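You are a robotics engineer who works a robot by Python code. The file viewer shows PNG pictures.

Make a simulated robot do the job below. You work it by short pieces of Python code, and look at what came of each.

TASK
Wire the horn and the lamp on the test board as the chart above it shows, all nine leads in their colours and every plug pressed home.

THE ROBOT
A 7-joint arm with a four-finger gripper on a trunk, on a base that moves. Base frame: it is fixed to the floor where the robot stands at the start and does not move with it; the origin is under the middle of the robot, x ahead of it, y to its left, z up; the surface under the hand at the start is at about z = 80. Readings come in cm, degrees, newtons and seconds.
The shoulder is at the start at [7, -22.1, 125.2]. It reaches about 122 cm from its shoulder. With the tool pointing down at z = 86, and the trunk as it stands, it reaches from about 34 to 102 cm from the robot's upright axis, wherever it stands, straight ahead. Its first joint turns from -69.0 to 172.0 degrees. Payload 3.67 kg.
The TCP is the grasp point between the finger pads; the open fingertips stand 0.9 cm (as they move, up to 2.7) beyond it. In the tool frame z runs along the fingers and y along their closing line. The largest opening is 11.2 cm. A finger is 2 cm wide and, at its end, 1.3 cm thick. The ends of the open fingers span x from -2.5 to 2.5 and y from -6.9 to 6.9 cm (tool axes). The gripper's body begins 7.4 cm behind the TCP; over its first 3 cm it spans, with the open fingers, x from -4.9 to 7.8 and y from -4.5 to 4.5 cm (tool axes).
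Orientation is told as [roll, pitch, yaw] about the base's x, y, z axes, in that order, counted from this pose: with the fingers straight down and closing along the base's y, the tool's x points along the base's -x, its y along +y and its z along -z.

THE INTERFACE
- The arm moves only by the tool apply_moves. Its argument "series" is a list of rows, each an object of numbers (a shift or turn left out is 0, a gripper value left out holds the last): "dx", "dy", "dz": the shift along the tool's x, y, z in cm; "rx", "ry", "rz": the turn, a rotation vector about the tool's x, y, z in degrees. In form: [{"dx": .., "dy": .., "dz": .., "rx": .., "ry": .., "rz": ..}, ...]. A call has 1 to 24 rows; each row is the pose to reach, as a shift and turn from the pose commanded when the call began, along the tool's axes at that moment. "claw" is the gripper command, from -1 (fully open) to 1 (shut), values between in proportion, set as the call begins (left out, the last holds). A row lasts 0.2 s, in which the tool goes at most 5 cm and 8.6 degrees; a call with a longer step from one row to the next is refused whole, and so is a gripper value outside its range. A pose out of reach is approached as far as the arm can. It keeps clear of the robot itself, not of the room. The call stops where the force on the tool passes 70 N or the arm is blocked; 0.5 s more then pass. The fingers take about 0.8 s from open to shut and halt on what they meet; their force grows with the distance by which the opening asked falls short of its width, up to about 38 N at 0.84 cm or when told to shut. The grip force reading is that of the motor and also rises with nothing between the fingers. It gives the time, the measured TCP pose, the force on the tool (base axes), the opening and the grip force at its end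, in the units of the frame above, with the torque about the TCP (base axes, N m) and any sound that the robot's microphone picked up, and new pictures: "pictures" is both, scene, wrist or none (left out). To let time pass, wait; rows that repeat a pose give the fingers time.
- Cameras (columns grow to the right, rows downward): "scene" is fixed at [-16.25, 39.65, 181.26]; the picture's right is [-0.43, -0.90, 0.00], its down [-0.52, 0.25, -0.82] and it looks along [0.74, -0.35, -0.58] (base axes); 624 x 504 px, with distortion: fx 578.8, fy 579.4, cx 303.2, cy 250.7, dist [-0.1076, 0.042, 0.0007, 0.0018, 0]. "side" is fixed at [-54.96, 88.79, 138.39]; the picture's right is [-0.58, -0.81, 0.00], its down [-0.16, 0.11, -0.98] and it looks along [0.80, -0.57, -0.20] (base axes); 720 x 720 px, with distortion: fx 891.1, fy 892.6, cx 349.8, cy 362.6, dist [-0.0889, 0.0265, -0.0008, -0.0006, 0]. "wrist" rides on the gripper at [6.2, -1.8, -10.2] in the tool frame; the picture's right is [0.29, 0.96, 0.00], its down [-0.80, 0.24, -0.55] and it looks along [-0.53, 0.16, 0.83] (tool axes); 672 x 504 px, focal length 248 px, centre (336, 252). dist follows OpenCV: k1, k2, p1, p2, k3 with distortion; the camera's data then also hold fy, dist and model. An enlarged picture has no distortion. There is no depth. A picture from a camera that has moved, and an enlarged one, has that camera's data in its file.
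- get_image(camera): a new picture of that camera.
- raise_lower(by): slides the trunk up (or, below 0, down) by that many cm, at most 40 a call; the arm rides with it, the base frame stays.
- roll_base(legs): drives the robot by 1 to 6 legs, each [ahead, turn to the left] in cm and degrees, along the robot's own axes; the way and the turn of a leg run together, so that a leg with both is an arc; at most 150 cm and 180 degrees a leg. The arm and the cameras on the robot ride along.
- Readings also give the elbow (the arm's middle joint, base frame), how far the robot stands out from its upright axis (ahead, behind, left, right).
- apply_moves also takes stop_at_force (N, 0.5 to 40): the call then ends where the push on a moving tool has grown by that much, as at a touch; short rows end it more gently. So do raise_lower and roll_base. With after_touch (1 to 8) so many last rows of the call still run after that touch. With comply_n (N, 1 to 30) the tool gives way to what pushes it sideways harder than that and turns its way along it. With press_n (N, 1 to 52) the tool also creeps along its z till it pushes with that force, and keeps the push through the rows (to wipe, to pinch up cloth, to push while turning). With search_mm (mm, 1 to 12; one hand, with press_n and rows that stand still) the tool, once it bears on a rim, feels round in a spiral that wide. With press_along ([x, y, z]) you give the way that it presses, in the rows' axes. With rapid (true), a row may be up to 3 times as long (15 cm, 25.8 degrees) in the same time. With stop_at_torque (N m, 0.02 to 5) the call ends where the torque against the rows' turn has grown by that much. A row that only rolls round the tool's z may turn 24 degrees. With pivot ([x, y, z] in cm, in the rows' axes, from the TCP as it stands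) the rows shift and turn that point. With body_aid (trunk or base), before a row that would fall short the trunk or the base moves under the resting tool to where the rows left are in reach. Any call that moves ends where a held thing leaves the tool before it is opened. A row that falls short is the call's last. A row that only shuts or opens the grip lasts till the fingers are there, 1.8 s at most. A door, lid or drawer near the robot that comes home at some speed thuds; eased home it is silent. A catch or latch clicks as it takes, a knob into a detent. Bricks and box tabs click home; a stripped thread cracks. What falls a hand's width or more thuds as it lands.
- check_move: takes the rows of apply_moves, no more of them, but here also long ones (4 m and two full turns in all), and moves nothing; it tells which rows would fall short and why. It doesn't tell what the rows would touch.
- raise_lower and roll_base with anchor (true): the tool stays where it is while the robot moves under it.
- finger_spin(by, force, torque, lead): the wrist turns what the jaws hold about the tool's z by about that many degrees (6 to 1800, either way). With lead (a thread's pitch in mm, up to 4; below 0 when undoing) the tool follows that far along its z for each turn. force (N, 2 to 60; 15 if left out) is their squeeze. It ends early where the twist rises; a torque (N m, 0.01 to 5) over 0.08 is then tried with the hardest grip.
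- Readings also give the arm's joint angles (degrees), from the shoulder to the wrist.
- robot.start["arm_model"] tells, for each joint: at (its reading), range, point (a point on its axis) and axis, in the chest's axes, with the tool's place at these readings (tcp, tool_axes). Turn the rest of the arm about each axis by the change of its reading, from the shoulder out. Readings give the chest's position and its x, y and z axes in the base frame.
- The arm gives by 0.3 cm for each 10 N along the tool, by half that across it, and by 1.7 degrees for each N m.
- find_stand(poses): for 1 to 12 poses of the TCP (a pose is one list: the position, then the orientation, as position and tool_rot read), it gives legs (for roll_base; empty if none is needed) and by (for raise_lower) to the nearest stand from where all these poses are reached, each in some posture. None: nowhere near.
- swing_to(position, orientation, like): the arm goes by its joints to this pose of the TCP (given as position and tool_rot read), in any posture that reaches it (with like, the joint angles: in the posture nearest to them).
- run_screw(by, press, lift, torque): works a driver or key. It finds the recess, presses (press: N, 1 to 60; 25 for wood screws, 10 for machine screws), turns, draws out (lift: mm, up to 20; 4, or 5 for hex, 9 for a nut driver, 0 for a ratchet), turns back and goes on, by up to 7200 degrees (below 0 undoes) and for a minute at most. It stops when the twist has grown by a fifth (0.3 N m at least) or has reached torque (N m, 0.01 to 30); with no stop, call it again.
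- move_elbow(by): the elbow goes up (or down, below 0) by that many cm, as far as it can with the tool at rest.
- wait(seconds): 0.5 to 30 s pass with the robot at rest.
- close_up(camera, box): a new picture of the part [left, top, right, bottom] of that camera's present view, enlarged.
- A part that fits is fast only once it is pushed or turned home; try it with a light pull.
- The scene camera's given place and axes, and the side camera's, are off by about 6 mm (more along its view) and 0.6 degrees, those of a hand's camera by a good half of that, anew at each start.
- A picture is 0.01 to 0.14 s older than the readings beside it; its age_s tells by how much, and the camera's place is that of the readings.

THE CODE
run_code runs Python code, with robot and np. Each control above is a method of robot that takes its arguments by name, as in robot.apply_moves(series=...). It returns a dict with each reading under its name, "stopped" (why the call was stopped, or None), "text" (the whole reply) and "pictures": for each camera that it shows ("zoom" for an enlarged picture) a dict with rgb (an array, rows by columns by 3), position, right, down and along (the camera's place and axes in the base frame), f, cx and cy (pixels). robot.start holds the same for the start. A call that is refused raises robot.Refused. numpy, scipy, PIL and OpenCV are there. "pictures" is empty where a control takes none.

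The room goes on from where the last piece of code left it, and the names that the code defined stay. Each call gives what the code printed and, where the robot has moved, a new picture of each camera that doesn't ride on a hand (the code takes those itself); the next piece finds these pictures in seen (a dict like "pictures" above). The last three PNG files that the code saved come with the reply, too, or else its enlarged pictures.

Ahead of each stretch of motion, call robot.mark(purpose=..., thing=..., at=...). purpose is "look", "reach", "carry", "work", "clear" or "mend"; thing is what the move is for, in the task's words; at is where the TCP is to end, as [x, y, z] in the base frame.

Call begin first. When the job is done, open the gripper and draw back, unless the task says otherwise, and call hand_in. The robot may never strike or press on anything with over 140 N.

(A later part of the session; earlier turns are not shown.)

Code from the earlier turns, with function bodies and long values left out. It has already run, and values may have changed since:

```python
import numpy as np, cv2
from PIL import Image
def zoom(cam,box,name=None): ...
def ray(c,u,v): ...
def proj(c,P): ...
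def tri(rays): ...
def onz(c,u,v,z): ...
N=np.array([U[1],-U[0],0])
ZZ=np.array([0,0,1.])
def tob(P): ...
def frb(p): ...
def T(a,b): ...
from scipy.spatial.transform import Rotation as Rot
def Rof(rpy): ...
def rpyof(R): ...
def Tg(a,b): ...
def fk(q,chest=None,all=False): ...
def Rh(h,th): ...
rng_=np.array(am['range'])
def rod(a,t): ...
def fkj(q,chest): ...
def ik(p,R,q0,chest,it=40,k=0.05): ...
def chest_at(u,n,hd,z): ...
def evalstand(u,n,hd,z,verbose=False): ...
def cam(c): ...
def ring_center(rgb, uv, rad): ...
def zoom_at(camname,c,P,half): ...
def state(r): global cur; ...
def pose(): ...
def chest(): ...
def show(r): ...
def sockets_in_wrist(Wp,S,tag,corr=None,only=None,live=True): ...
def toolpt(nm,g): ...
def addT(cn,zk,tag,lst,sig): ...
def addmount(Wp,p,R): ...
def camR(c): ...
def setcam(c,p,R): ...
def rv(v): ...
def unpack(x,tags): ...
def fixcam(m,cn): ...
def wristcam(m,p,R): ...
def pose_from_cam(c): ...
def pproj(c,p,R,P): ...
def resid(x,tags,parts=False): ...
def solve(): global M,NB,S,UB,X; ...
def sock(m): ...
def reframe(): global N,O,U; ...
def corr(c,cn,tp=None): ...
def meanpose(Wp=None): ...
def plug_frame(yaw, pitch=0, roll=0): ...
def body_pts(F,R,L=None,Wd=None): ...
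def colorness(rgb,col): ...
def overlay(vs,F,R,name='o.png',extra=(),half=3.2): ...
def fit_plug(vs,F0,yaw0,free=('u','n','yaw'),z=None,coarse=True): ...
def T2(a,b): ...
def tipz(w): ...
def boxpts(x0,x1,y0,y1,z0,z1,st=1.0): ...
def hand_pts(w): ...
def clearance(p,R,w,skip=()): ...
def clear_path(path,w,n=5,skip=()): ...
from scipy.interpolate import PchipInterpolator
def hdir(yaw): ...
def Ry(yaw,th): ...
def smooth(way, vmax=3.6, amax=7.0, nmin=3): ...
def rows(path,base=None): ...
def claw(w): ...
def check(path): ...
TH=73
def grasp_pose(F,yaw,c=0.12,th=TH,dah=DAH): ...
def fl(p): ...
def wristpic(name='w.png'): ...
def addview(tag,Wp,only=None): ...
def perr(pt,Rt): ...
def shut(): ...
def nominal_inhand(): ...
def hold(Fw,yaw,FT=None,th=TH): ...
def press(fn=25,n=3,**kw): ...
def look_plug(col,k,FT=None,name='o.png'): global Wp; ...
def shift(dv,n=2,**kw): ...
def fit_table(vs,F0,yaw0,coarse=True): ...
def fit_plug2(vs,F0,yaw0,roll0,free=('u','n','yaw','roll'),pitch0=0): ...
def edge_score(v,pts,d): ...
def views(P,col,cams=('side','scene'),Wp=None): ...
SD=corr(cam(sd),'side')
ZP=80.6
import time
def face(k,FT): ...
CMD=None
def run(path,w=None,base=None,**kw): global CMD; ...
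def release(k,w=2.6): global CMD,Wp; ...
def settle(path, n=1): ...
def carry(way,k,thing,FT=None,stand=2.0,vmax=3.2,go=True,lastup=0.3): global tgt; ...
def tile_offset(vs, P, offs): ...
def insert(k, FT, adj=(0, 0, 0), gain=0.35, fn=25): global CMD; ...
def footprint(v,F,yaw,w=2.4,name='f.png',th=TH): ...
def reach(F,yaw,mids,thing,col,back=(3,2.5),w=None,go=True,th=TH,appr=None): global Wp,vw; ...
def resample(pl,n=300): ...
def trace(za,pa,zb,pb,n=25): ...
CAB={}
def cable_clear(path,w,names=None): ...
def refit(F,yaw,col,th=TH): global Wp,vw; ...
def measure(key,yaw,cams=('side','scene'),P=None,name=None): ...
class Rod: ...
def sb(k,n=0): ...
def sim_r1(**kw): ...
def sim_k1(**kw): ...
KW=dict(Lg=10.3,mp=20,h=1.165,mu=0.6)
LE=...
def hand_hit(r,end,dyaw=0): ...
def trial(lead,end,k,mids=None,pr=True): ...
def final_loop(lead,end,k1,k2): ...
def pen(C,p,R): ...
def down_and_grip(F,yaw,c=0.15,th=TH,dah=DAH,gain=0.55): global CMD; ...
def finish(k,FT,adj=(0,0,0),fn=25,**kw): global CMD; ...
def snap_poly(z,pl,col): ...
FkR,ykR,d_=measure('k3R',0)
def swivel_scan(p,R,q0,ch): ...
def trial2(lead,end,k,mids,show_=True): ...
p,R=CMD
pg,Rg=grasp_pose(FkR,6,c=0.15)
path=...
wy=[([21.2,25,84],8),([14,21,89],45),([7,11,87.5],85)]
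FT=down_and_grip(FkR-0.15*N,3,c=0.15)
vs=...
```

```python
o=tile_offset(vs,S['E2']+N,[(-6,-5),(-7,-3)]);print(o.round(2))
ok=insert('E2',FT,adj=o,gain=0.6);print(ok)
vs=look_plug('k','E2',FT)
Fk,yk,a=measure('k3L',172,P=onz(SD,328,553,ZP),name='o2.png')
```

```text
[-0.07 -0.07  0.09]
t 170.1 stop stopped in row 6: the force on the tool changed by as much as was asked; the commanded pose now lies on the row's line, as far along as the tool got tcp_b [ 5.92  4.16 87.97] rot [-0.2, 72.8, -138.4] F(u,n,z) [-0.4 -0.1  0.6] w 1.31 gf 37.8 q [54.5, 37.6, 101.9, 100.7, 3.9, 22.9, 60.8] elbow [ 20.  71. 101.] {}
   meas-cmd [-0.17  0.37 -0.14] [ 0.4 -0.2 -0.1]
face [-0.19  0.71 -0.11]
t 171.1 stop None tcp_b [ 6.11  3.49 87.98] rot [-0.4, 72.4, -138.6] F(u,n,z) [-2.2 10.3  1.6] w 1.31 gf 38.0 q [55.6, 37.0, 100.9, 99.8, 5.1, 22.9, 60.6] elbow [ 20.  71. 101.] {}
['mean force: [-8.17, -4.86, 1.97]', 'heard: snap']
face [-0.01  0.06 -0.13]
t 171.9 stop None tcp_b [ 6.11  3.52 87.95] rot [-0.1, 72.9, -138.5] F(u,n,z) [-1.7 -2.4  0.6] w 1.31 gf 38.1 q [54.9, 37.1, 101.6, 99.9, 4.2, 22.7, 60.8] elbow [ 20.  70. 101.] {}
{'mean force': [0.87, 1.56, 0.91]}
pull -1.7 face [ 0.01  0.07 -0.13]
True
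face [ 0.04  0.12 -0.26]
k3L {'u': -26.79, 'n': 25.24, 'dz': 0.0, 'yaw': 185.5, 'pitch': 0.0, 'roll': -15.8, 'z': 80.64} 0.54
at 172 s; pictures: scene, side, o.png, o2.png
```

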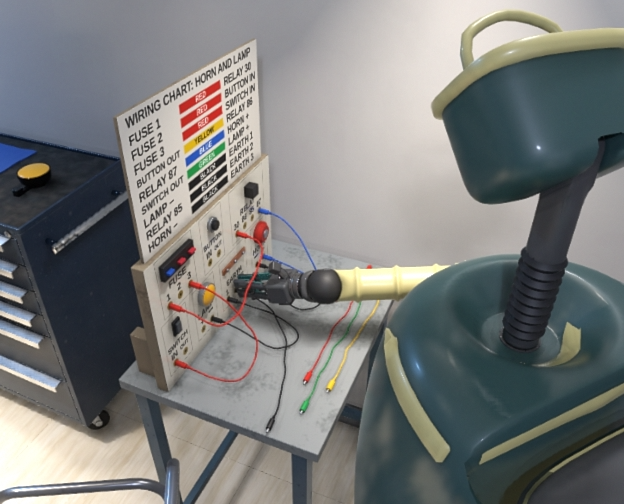

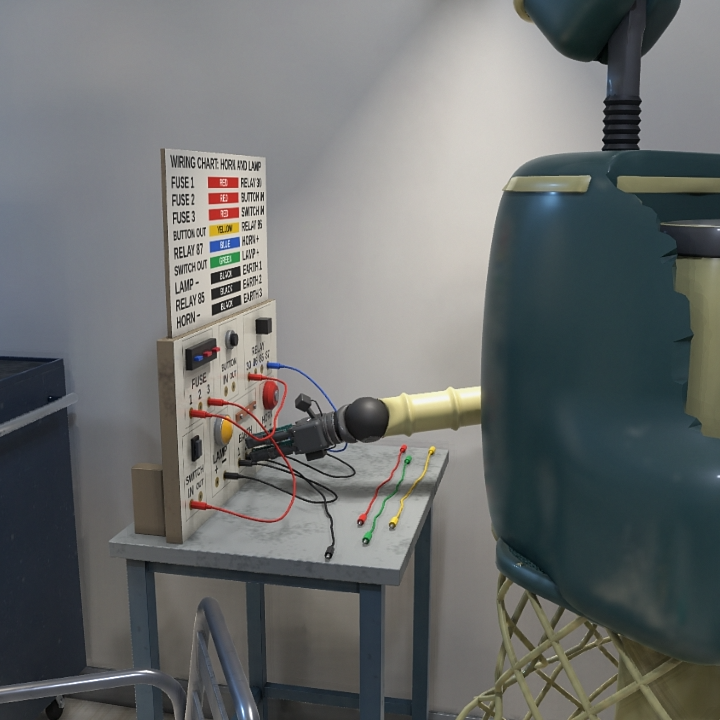

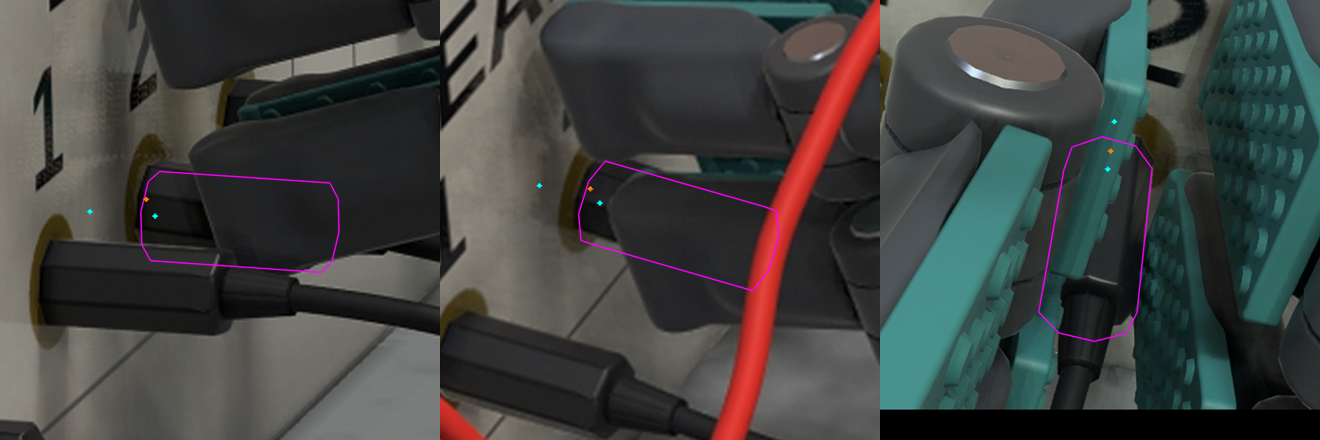

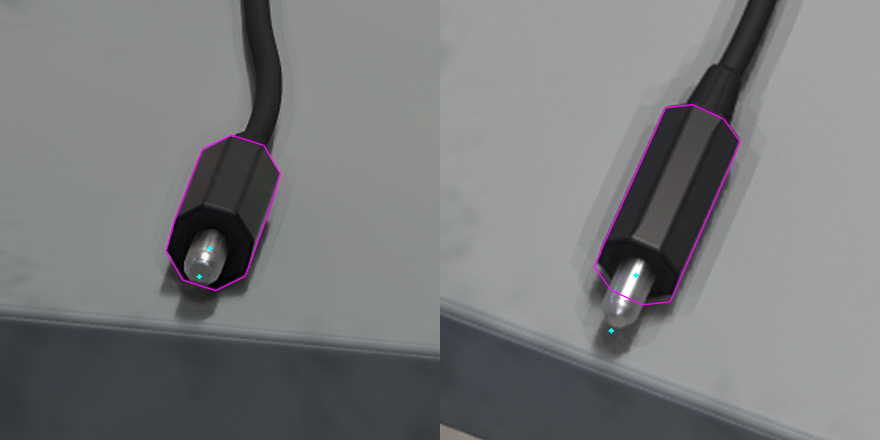

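```python
release('E2',2.5)
mids=[([0,20,92],112),([-14,25,90],160)]
path=reach(Fk,yk,mids,'','k',go=False,back=(5,1.8));print(cable_clear(path,2.5))
F2,y2=reach(Fk,yk,mids,'third black lead, second plug','k',back=(5,1.8))
z=zoom_at('side',SD,S['E2']+N*2,28);Image.fromarray(z['rgb']).save('z1.png')
```

```text
t 172.6 stop None tcp_b [ 6.12  3.5  87.97] rot [-0.5, 72.8, -139.1] F(u,n,z) [-0.6  0.5 -0.7] w 2.58 gf 0.0 q [54.8, 37.0, 101.8, 99.9, 4.1, 23.0, 60.9] elbow [ 20.  71. 101.] {}
22 [('finger/table', (1.74, 19)), ('knuckle/table', (2.87, 19)), ('box/table', (2.97, 19)), ('body/table', (4.45, 19)), ('finger/plugE2', (4.52, 0))]
every row is in reach
[('r2/cam', (0.3, 0)), ('r1/body', (2.3, 18)), ('r2/body', (3.2, 0)), ('r2/finger', (3.2, 4)), ('r1/knuckle', (3.3, 17))]
22 [('finger/table', (1.74, 19)), ('knuckle/table', (2.87, 19)), ('box/table', (2.97, 19)), ('body/table', (4.45, 19)), ('finger/plugE2', (4.52, 0))]
t 177.4 stop None tcp_b [-23.28  24.97  84.91] rot [0.3, 73.1, -43.1] F(u,n,z) [0.1 0.2 0.9] w 2.58 gf 0.0 q [87.1, 23.3, 53.1, 100.7, -4.1, -51.6, 56.2] elbow [ 20.  54. 121.] {}
   meas-cmd [0.02 0.06 0.  ] [-0.2  0.1 -0. ]
{'u': -26.58, 'n': 25.25, 'dz': 0.0, 'yaw': 185.34, 'pitch': 0.0, 'roll': -11.35, 'z': 80.64} 0.64 moved [ 0.21  0.01 -0.01]
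at 177 s; pictures: scene, side, w.png, o.png, z1.png
```

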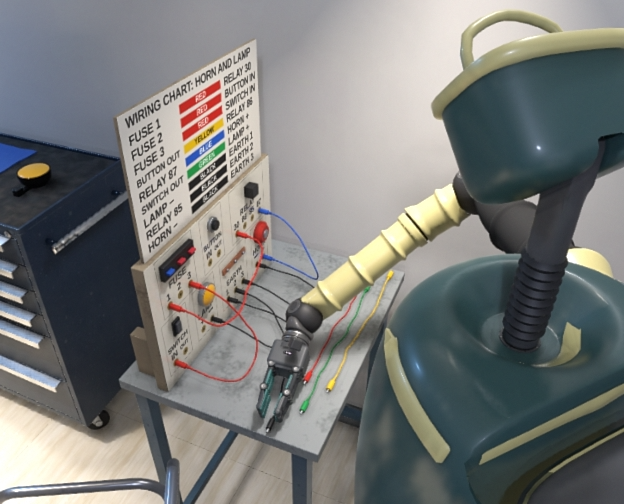

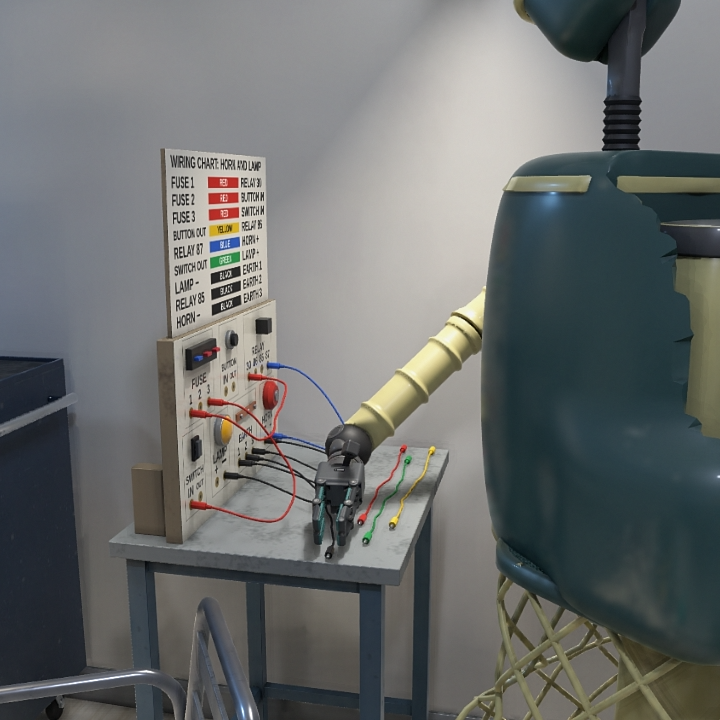

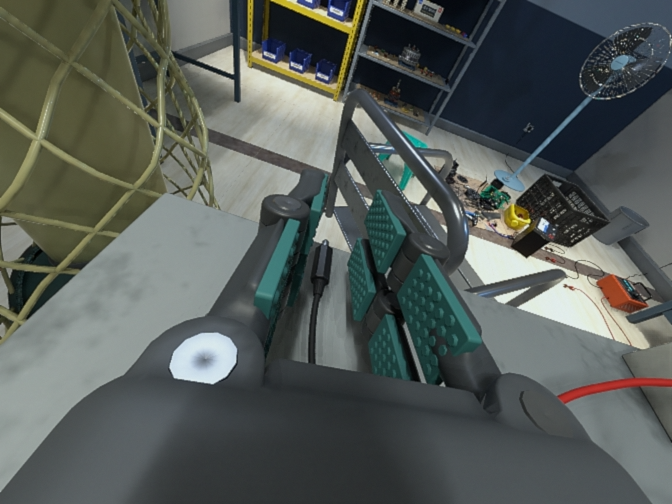

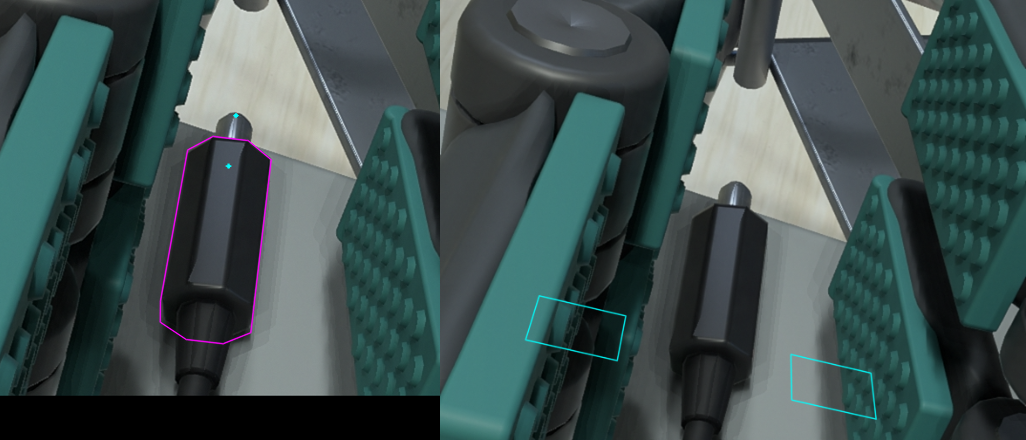

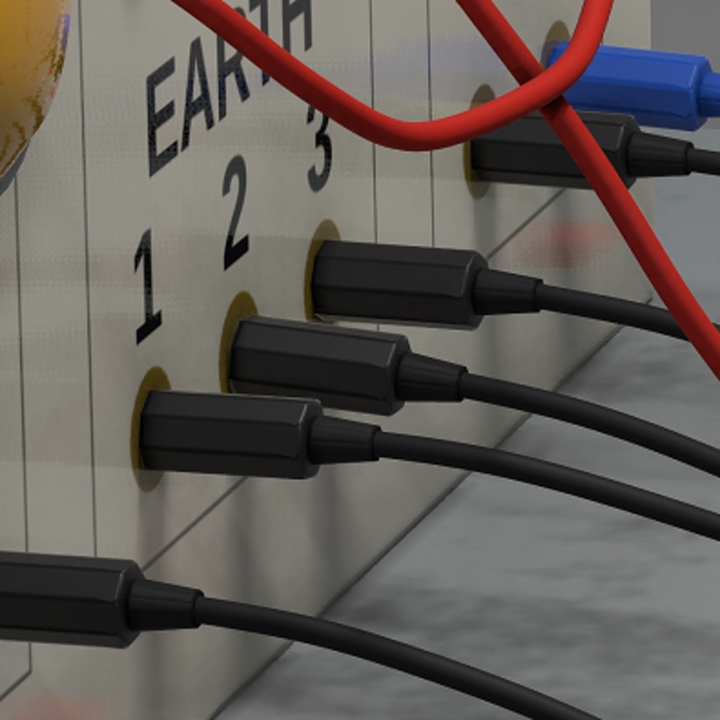

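```python
def predict(path,q0=None,start=None,sub=3):
    q=np.array(cur['joint angles'] if q0 is None else q0,float);ch=chest();prev=start or CMD;worst=0;mm=99
    for p,R in path:
        d=Rot.from_matrix(R@prev[1].T).as_rotvec()
        for s in np.arange(1,sub+1)/sub:
            q,e,pt=ik(prev[0]+(p-prev[0])*s,Rot.from_rotvec(d*s).as_matrix()@prev[1],q,ch,it=3,k=0)
        worst=max(worst,e);prev=(p,R);mm=min(mm,np.minimum(q-rng_[:,0],rng_[:,1]-q).min())
    return q.round(0),'elbow',tob(pt[3]).round(0),'err',round(worst,1),'margin',round(mm)
print('test',predict(path,[54.8,37,101.8,99.9,4.1,23,60.9],path[0]))
FT=down_and_grip(F2,y2,c=0.15)
def mkcarry(way,k,FT,stand=2.0,vmax=3.2,lastup=0.3):
    return settle(smooth([CMD]+[hold(frb(w_[0]),w_[1],FT,*w_[2:]) for w_ in way]+[hold(S[k]+N*(stand+2.2)+ZZ*lastup,90,FT),hold(S[k]+N*stand,90,FT)],vmax=vmax))
cands={'late':[([-24,25,84],180),([-8,23,96],145),([12,14,103],102)],
'early':[([-24,25,84],178),([-10,23,94],110),([10,15,103],92)],
'high':[([-24,25,84],180),([-12,23,99],150),([8,16,104],105)]}
for nm,wy in cands.items():
    pth=mkcarry(wy,'R85',FT);print(nm,len(pth),predict(pth),cable_clear(pth,1.2)[:2]);check(pth)
```

```text
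test (array([ 87.,  23.,  54., 100.,  -5., -52.,  57.]), 'elbow', array([ 20.,  54., 120.]), 'err', np.float64(0.0), 'margin', 26)
t 178.3 stop None tcp_b [-22.96  24.87  83.16] rot [0.4, 73.2, -43.1] F(u,n,z) [ 0.6  0.  -0.7] w 2.58 gf 0.0 q [85.9, 23.0, 52.6, 99.3, -4.3, -52.0, 55.1] elbow [ 20.  54. 120.] {}
   meas-cmd [ 0.16 -0.08 -0.18] [-0.2  0.2 -0.1]
t 178.8 stop None tcp_b [-22.93  24.88  83.14] rot [0.4, 73.2, -43.0] F(u,n,z) [1.1 0.7 0.8] w 1.32 gf 37.4 q [85.9, 23.0, 52.6, 99.3, -4.3, -52.1, 55.1] elbow [ 20.  54. 120.] {}
in hand [-1.34  0.    4.23] nominal [-1.54  0.    4.13]
late 21 (array([ 83.,  46.,  83., 101.,  16.,  16.,  71.]), 'elbow', array([ 26.,  73., 120.]), 'err', np.float64(0.0), 'margin', 27) [('b/knuckle', (1.5, 20)), ('b/finger', (1.8, 18))]
every row is in reach
early 26 (array([ 78.,  46.,  90., 101.,  25.,  17.,  58.]), 'elbow', array([ 26.,  74., 117.]), 'err', np.float64(0.0), 'margin', 10) [('b/knuckle', (1.5, 25)), ('b/finger', (1.8, 23))]
every row is in reach
high 22 (array([ 84.,  46.,  81., 101.,  14.,  16.,  73.]), 'elbow', array([ 26.,  73., 121.]), 'err', np.float64(0.0), 'margin', 23) [('b/knuckle', (1.5, 21)), ('b/finger', (1.8, 19))]
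every row is in reach
at 179 s; pictures: scene, side
```

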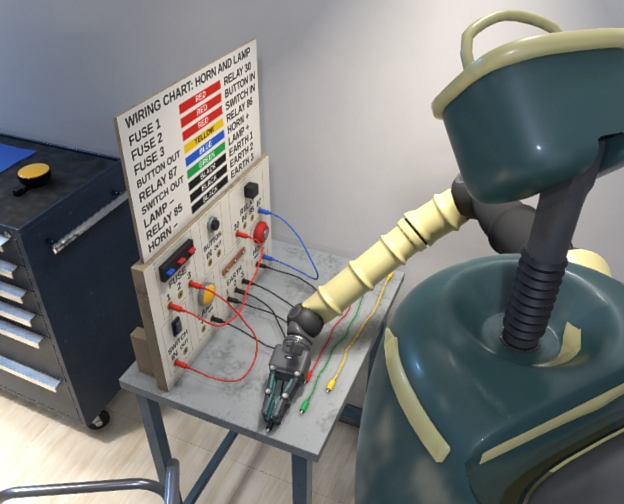

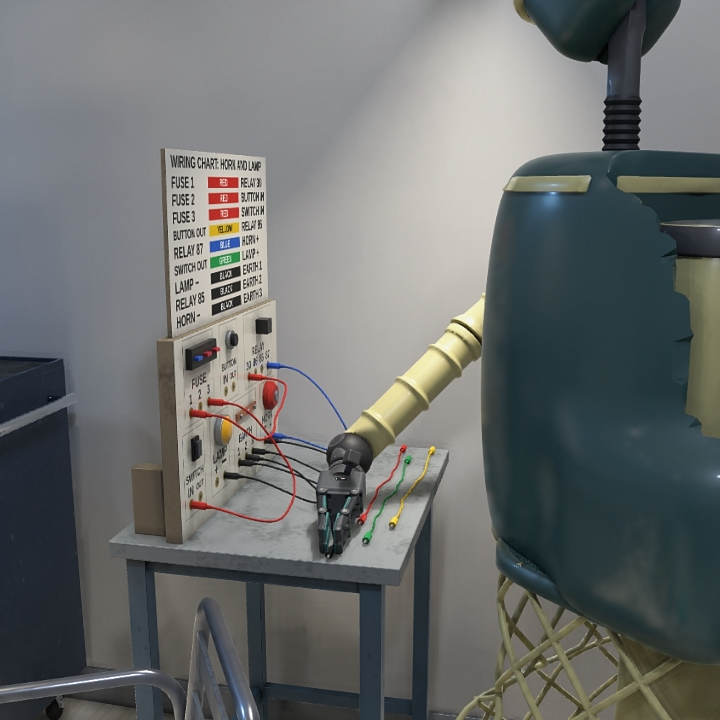

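```python
robot.mark(purpose='carry',thing='black lead to RELAY 85',at=fl(hold(S['R85'],90,FT)[0]))
r=run(mkcarry(cands['late'],'R85',FT))
vs=look_plug('k','R85',FT)
Image.fromarray(zoom('side',[200,350,440,570])['rgb']).save('z1.png')
```

```text
t 183.4 stop None tcp_b [ 17.04   5.52 103.54] rot [-1.0, 72.8, -139.6] F(u,n,z) [-0.   0.4  1. ] w 1.32 gf 38.1 q [83.8, 46.0, 81.8, 101.6, 15.7, 15.8, 71.5] elbow [ 26.  73. 120.] {}
   meas-cmd [ 0.04 -0.14 -0.15] [ 0.1 -0.2  0.3]
face [-0.05  1.9  -0.17]
at 183 s; pictures: scene, side, o.png, z1.png
```

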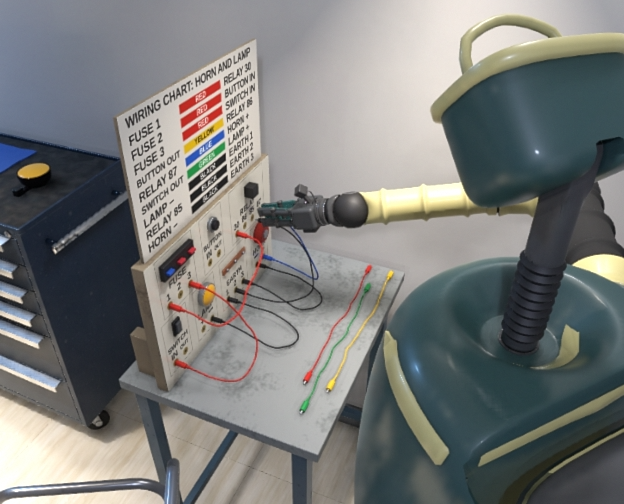

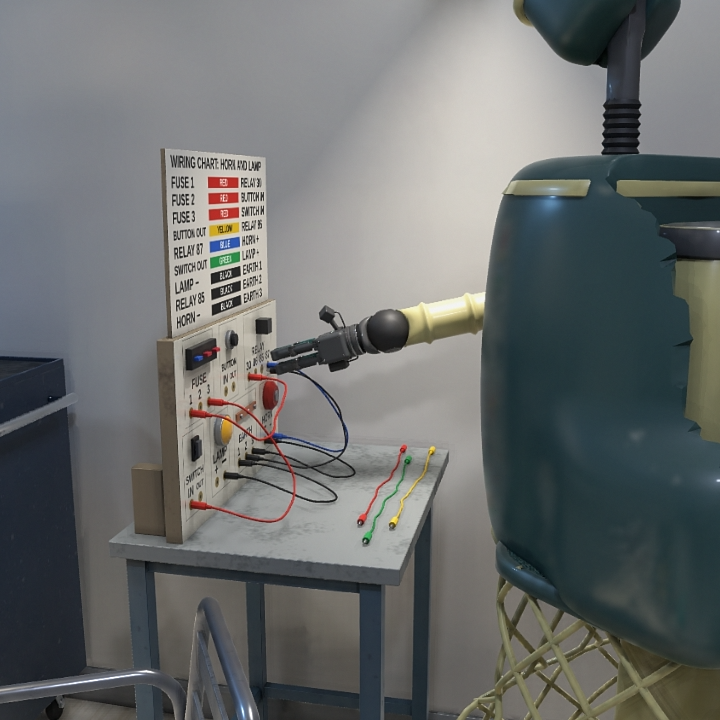

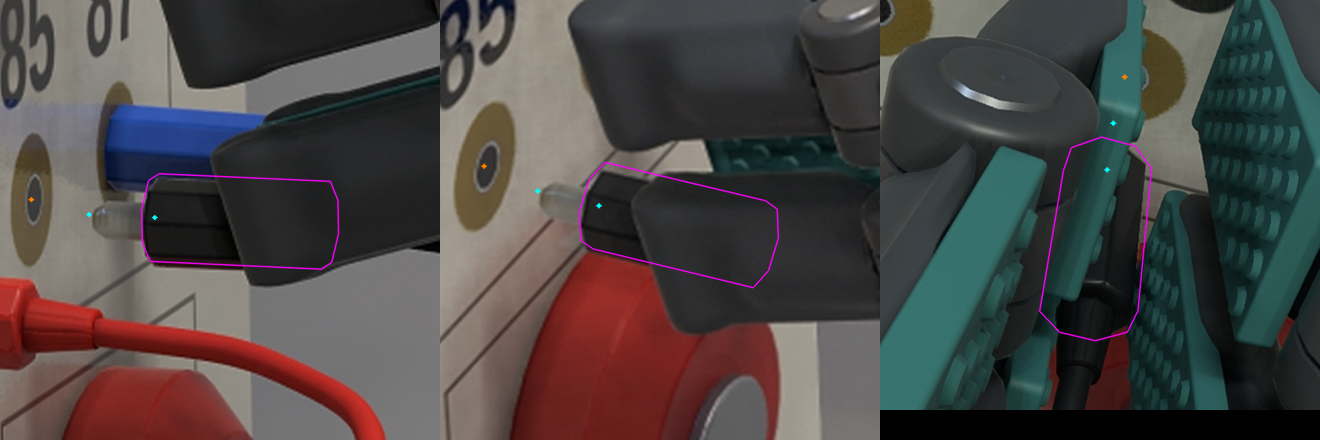

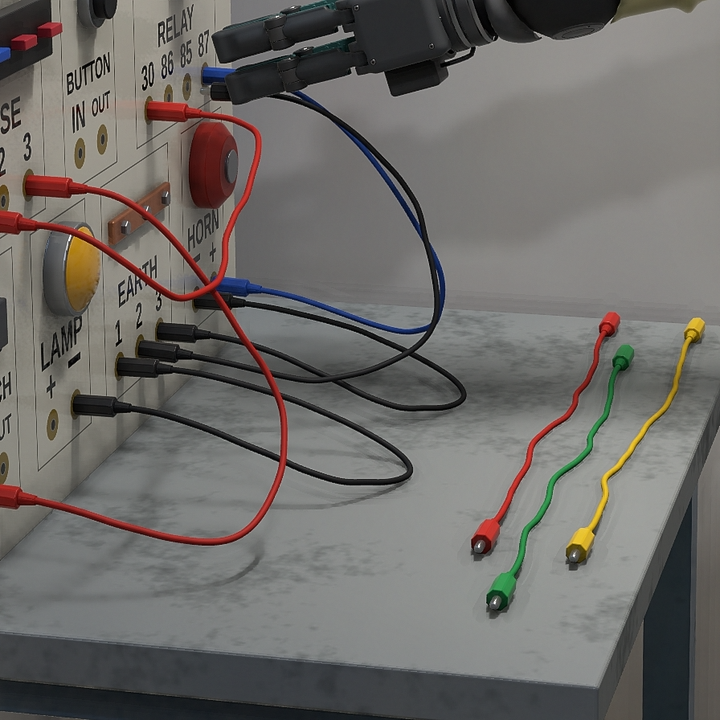

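```python
o=tile_offset(vs,S['R85']+N,[(1,5),(0,6)]);print(o.round(2))
ok=insert('R85',FT,adj=o,gain=0.7);print(ok)
vs=look_plug('k','R85',FT)
za=corr(zoom('side',[180,350,400,550]),'side');zb=corr(zoom('scene',[150,210,350,400]),'scene')
Image.fromarray(za['rgb']).save('z1.png');Image.fromarray(zb['rgb']).save('z2.png')
```

```text
[-0.06  0.03 -0.06]
t 184.8 stop None tcp_b [ 17.06   4.35 103.83] rot [-1.2, 72.8, -139.7] F(u,n,z) [-0.7  3.4  0.6] w 1.32 gf 38.5 q [84.6, 44.5, 81.2, 100.0, 16.6, 15.5, 71.4] elbow [ 26.  72. 120.] {}
   meas-cmd [-0.02  0.3  -0.04] [ 0.2 -0.2  0.3]
face [-0.02  0.73  0.06]
t 185.6 stop None tcp_b [ 17.12   3.67 103.71] rot [-1.1, 72.7, -139.5] F(u,n,z) [-2.3 10.5 -1.6] w 1.32 gf 37.8 q [85.1, 43.7, 80.7, 99.1, 17.1, 15.3, 71.3] elbow [ 26.  71. 121.] {}
['mean force: [-7.51, -5.01, -0.69]', 'heard: snap']
face [ 0.04  0.06 -0.06]
t 186.5 stop None tcp_b [ 17.11   3.7  103.66] rot [-0.5, 73.1, -139.2] F(u,n,z) [ 0.5 -1.4  1.1] w 1.32 gf 38.1 q [83.8, 44.0, 82.0, 99.3, 15.8, 15.5, 71.5] elbow [ 26.  71. 120.] {}
{'mean force': [1.86, 0.27, 0.28]}
pull -1.6 face [ 0.05  0.07 -0.09]
True
face [ 0.05  0.04 -0.  ]
at 187 s; pictures: scene, side, o.png, z1.png, z2.png
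```

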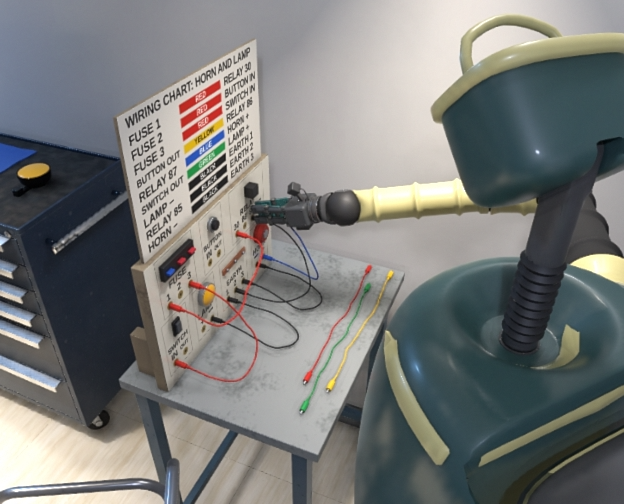

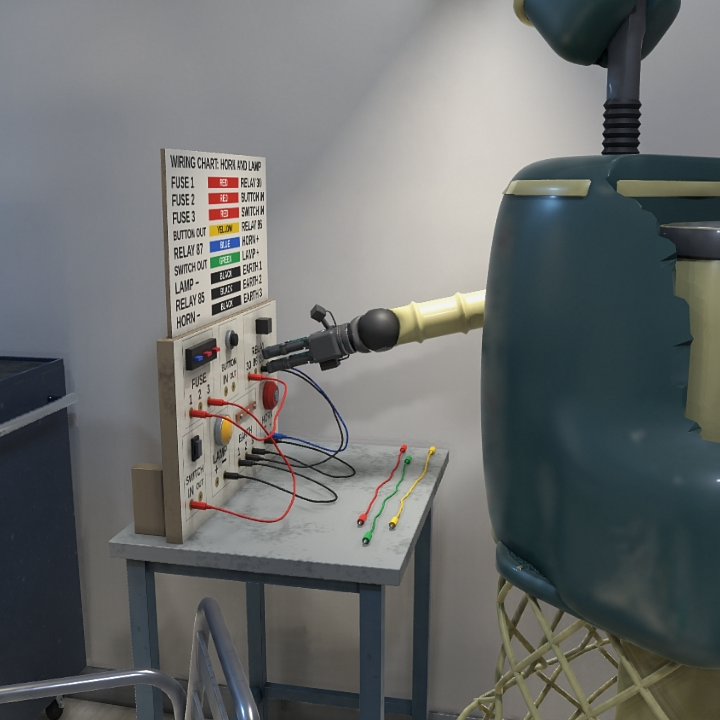

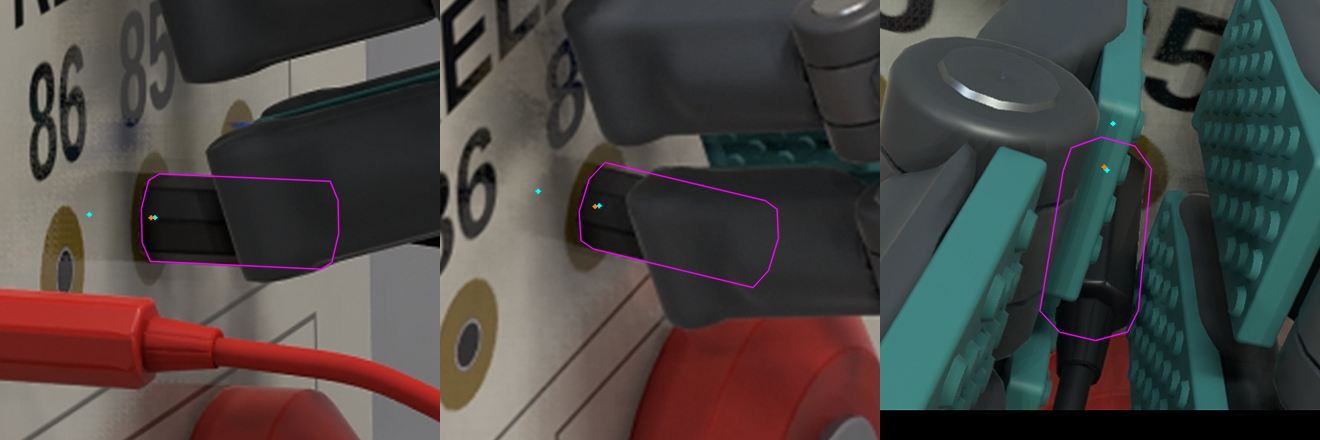

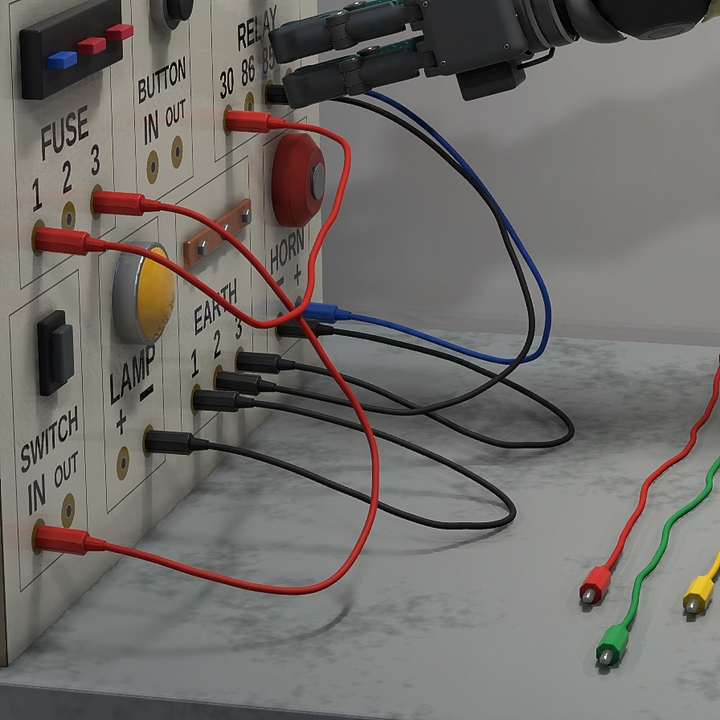

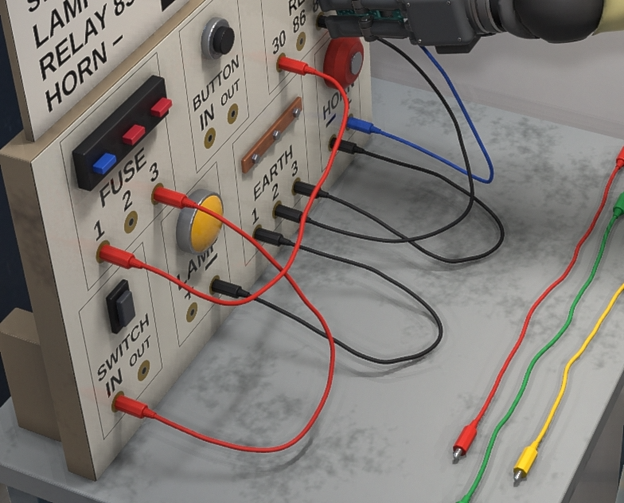

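```python
CAB['r1']=trace(za,[(160,206),(200,217),(240,245),(285,295),(330,365),(365,425),(376,470),(370,520),(345,570),(315,590),(280,592),(220,578),(160,560),(105,547)],zb,[(196,205),(225,220),(260,252),(298,290),(325,330),(333,360),(325,400),(305,435),(280,447),(245,450),(200,436),(153,414)])
CAB['r2']=trace(za,[(105,246),(150,254),(190,278),(225,305),(260,323),(290,318),(308,295),(314,255),(330,215),(345,175),(345,145),(320,130),(285,124)],zb,[(142,264),(170,280),(205,295),(240,302),(270,285),(295,250),(308,205),(330,165),(345,120),(343,90),(328,77),(315,72)])
CAB['k3']=trace(za,[(335,98),(390,114),(440,150),(485,200),(520,265),(532,330),(520,365),(480,392),(420,411),(370,409),(320,396),(277,388)],zb,[(380,40),(410,62),(440,95),(462,140),(471,185),(462,215),(435,233),(400,241),(360,238),(330,228),(308,219)])
CAB['b']=trace(za,[(370,93),(420,122),(470,175),(515,240),(545,305),(545,345),(520,362),(470,352),(410,330),(350,318)],zb,[(410,30),(425,50),(450,90),(475,135),(491,168),(487,182),(460,168),(420,147),(385,133)])
for k in('r1','r2','k3','b'): print(k,tob(CAB[k])[::2].round(0).astype(int).tolist())
for k in('SO','L+'):
    for nm in('r1','r2'): print(k,nm,pen(CAB[nm],*hold(S[k],90)))
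trial2('g',1,'L+',[([27,29.5,84],5),([12,26,93],45),([-5,15,89],85)]);
trial2('g',1,'L+',[([28,29.5,85],5),([22,28,104],30),([3,22,98],70),([-7,12,88],88)]);
trial2('g',1,'L+',[([27,29.5,84],5),([14,30,96],60),([-3,20,92],95),([-7,11,87],92)]);
trial2('g',1,'SO',[([28,29.5,85],5),([18,28,104],30),([-8,24,98],70),([-19,14,88],88)]);
```

```text
r1 [[-12, 4, 101], [-12, 7, 100], [-12, 10, 97], [-11, 11, 94], [-11, 13, 91], [-11, 15, 88], [-12, 15, 85], [-15, 16, 84], [-18, 15, 84], [-19, 13, 82], [-21, 10, 84], [-22, 7, 85], [-22, 4, 85]]
r2 [[-20, 4, 101], [-20, 7, 100], [-18, 9, 98], [-16, 10, 96], [-12, 11, 95], [-9, 11, 95], [-6, 10, 97], [-4, 10, 99], [-1, 10, 100], [2, 9, 99], [5, 9, 100], [7, 7, 101], [9, 4, 101]]
k3 [[17, 6, 101], [16, 9, 100], [16, 12, 98], [16, 14, 96], [15, 16, 94], [13, 17, 91], [12, 18, 89], [12, 17, 86], [10, 15, 84], [9, 13, 84], [7, 10, 84], [6, 7, 85], [6, 4, 85]]
b [[21, 7, 100], [20, 9, 99], [19, 12, 97], [18, 14, 95], [18, 16, 93], [18, 17, 90], [18, 18, 88], [19, 17, 85], [21, 15, 83], [22, 13, 83], [22, 10, 84], [22, 7, 85], [22, 4, 85]]
SO r1 {'fing': 1.2, 'body': 2.2, 'cam': 6.3, 'neck': 3.2, 'ball': 8.7}
SO r2 {'fing': 2.3, 'body': 1.8, 'cam': 1.3, 'neck': 4.8, 'ball': 9.8}
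L+ r1 {'fing': 1.7, 'body': -2.6, 'cam': 0.0, 'neck': 3.0, 'ball': 7.1}
L+ r2 {'fing': 2.0, 'body': 1.7, 'cam': 0.7, 'neck': 4.5, 'ball': 9.4}
g R L+ (array([-20.3,  29.2,  80.6]), 166, 1) {'body': np.float64(2.1), 'box': np.float64(1.2), 'ball': np.float64(10.2), 'ballpos': [4.0, 35.0]} on table n 18.9 34.3 u -20.3 15.8
     [[-20, 29, 81], [-15, 31, 80], [-9, 30, 80], [-4, 27, 80], [-3, 21, 80], [-5, 16, 81], [-8, 11, 83], [-10, 6, 85], [-10, 0, 85]]
g R L+ (array([-14.8,  30.6,  80.6]), 175, 1) {'body': np.float64(2.1), 'box': np.float64(1.4), 'ball': np.float64(10.6), 'ballpos': [10.0, 33.0]} on table n 17.5 35.5 u -18.9 17.2
     [[-15, 31, 81], [-9, 31, 80], [-3, 30, 80], [0, 25, 80], [0, 20, 80], [-3, 15, 81], [-7, 11, 83], [-10, 6, 85], [-10, 0, 85]]
g R L+ (array([-19.6,  29.3,  80.6]), 167, 1) {'body': np.float64(2.1), 'box': np.float64(1.2), 'ball': np.float64(10.3), 'ballpos': [4.0, 35.0]} on table n 18.7 35.5 u -19.6 15.8
     [[-20, 29, 81], [-14, 31, 80], [-8, 30, 80], [-4, 27, 80], [-3, 21, 80], [-5, 16, 81], [-7, 11, 83], [-10, 6, 85], [-10, 0, 85]]
g R SO (array([-5.9, 26.3, 80.6]), 26, 1) {'body': np.float64(2.1), 'box': np.float64(1.3), 'ball': np.float64(10.4), 'ballpos': [-28.0, 37.0]} on table n 19.2 39.9 u -23.7 16.0
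     [[-6, 26, 81], [-11, 29, 80], [-17, 30, 80], [-22, 27, 80], [-24, 22, 80], [-23, 16, 81], [-20, 11, 83], [-18, 6, 85], [-18, 0, 85]]
at 187 s; pictures: none, as the robot has not moved
```

```python
rs=np.random.RandomState(1);res=[]
def score_green(mids,k='L+'):
    A,B=LE['g'];r=Rod(A,B,**KW);r.step();T=sb(k,4.2)
    way=[(np.array(B),0)]+mids+[(T+[1.0,0,.3],90),(sb(k),90)]
    W=np.array([list(b)+[y] for b,y in way],float);seg=np.maximum(np.linalg.norm(np.diff(W[:,:3],axis=0),axis=1),abs(np.diff(W[:,3]))/6)+1e-6
    ss=np.r_[0,np.cumsum(seg)];f=PchipInterpolator(ss,W);mx=0
    for t in np.linspace(0,ss[-1],int(ss[-1]/1.0)+2)[1:]:
        y=f(t);r.clamp(1,y[:3],y[3]);r.step(it=18);on=(r.x[:,2]<80.75)&(r.x[:,0]>-13)
        if on.any(): mx=max(mx,r.x[on,1].max())
    return round(mx,1),r.plug(0),round(ss[-1])
t0=time.time()
for i in range(60):
    m=[([27,29.3,84],4),([rs.uniform(10,24),rs.uniform(21,27),rs.uniform(88,102)],rs.uniform(10,80)),([rs.uniform(-3,4),rs.uniform(15,23),rs.uniform(88,94)],rs.uniform(60,115)),([-6,11,87],90)]
    res.append((score_green(m),m))
res.sort(key=lambda x:x[0][0])
for s_,m in res[:8]: print(s_,[(np.round(b).tolist(),round(y)) for b,y in m[1:3]])
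print(time.time()-t0)
```

```text
(np.float64(34.4), (array([-20.2,  29.2,  80.6]), 166, 1), 58) [([14.0, 26.0, 91.0], 55), ([1.0, 22.0, 90.0], 64)]
(np.float64(34.5), (array([-21.1,  29.2,  80.6]), 166, 1), 56) [([14.0, 22.0, 88.0], 58), ([-2.0, 17.0, 91.0], 63)]
(np.float64(34.5), (array([-19.7,  29.3,  80.6]), 167, 1), 58) [([18.0, 25.0, 90.0], 63), ([-1.0, 19.0, 93.0], 61)]
(np.float64(34.5), (array([-20.5,  29.2,  80.6]), 166, 1), 58) [([16.0, 22.0, 88.0], 63), ([-0.0, 21.0, 91.0], 85)]
(np.float64(34.5), (array([-19.5,  29.3,  80.6]), 167, 1), 62) [([23.0, 23.0, 91.0], 22), ([-2.0, 22.0, 89.0], 75)]
(np.float64(34.6), (array([-23.5,  28.9,  80.6]), 165, 1), 55) [([16.0, 25.0, 88.0], 31), ([-2.0, 16.0, 89.0], 79)]
(np.float64(34.6), (array([-19.5,  29.3,  80.6]), 167, 1), 60) [([23.0, 24.0, 88.0], 53), ([-1.0, 19.0, 93.0], 80)]
(np.float64(34.6), (array([-19.6,  29.3,  80.6]), 167, 1), 61) [([18.0, 22.0, 92.0], 62), ([-2.0, 20.0, 94.0], 107)]
51.1660099029541
at 187 s; pictures: none, as the robot has not moved
```

```python
release('R85',2.1)
FgR,ygR,b=measure('gR',0)
def mkreach(F,yaw,mids,back=(3,2.5),appr=None,pre=None):
    pg,Rg=grasp_pose(F,yaw,c=0.15);p,R=CMD
    way=[(p,R),(p+N*back[0]+ZZ*back[1],R)]+[(frb(m[0]),Ry(m[1],m[2] if len(m)>2 else TH)) for m in mids]+[(pg+ZZ*5-hdir(yaw)*1.5 if appr is None else pg+appr,Rg),(pg+ZZ*1.6+(0 if pre is None else pre),Rg)]
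    return settle(smooth(way)),pg
path,pg=mkreach(FgR,3,[([19,23,103],60)]);print(len(path),predict(path),clear_path(path[2:],2.1),cable_clear(path[2:],2.1));check(path)
```

```text
t 187.2 stop None tcp_b [ 17.06   3.71 103.68] rot [-0.6, 73.2, -139.3] F(u,n,z) [ 0.  -0.4  0.5] w 2.05 gf 0.0 q [83.8, 44.0, 82.1, 99.2, 15.8, 15.4, 71.5] elbow [ 26.  71. 120.] {}
gR {'u': 27.52, 'n': 29.5, 'dz': 0.0, 'yaw': 0.98, 'pitch': 0.0, 'roll': -3.67, 'z': 80.61} 0.38
20 (array([ 57.,  42.,  92., 107.,  -7., 109., 109.]), 'elbow', array([ 21.,  74., 103.]), 'err', np.float64(0.0), 'margin', 2) [('finger/table', (1.74, 17)), ('knuckle/table', (2.87, 17)), ('box/table', (2.97, 17)), ('finger/relay', (3.7, 0)), ('finger/plugR85', (4.35, 0))] [('k3/finger', (2.2, 0)), ('b/finger', (2.7, 0)), ('k3/knuckle', (4.8, 0)), ('b/knuckle', (5.7, 0)), ('r2/finger', (6.8, 0))]
every row is in reach
at 187 s; pictures: scene, side, 488_zoom.png, 489_zoom.png
```

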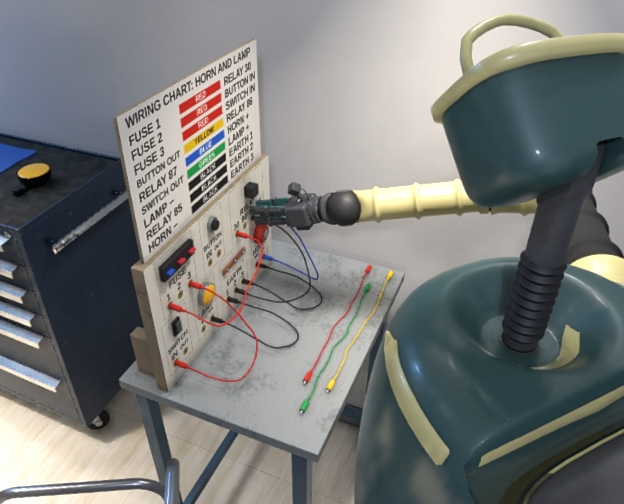

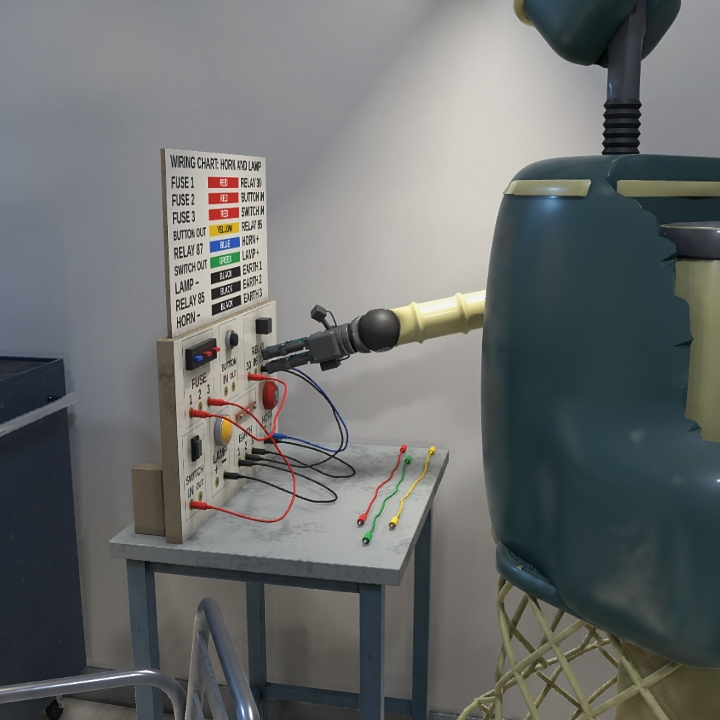

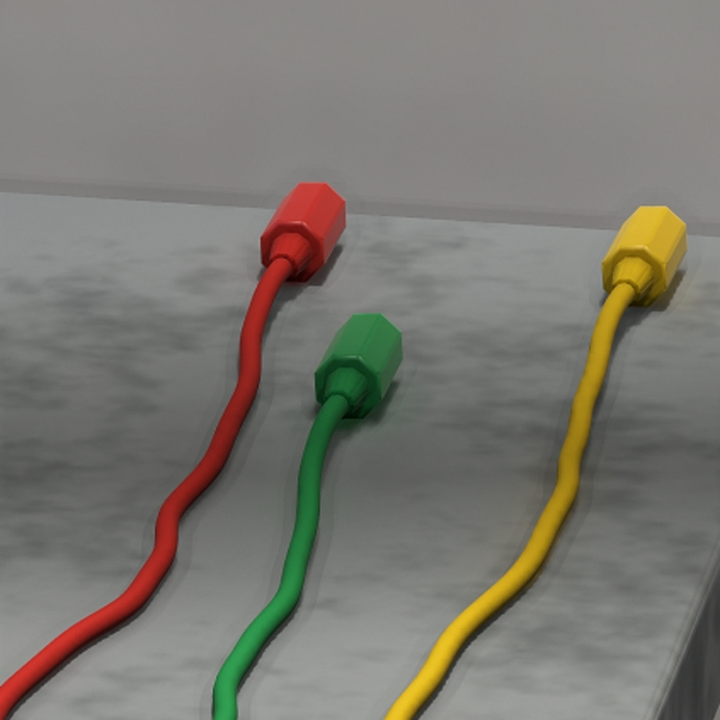

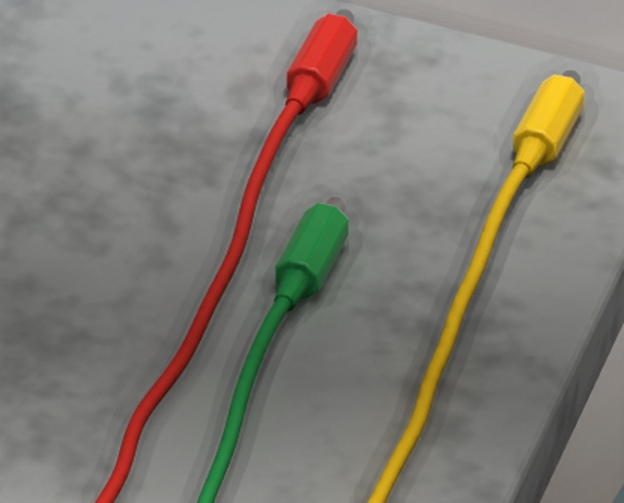

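```python
path,pg=mkreach(FgR,3,[([21,23,103],62)],appr=ZZ*5);print(len(path),predict(path),cable_clear(path[2:],2.1)[:2])
robot.mark(purpose='reach',thing='green lead',at=fl(pg))
r=run(path)
F2,y2=refit(FgR,1,'g')
```

```text
21 (array([ 58.,  42.,  91., 107.,  -7., 109., 109.]), 'elbow', array([ 21.,  74., 103.]), 'err', np.float64(0.0), 'margin', 4) [('k3/finger', (2.2, 0)), ('b/finger', (2.6, 0))]
t 191.6 stop None tcp_b [24.09 29.68 85.1 ] rot [1.2, 73.1, 135.7] F(u,n,z) [0.2 0.2 0.2] w 2.05 gf 0.0 q [58.5, 41.9, 90.5, 107.6, -6.2, 109.1, 109.3] elbow [ 21.  74. 104.] {}
   meas-cmd [ 0.06 -0.    0.19] [ 0.1  0.1 -0.4]
{'u': 27.47, 'n': 29.54, 'dz': 0.0, 'yaw': 0.56, 'pitch': 0.0, 'roll': -3.84, 'z': 80.62} 0.35 moved [-0.05  0.03  0.  ]
at 192 s; pictures: scene, side, w.png, o.png
```

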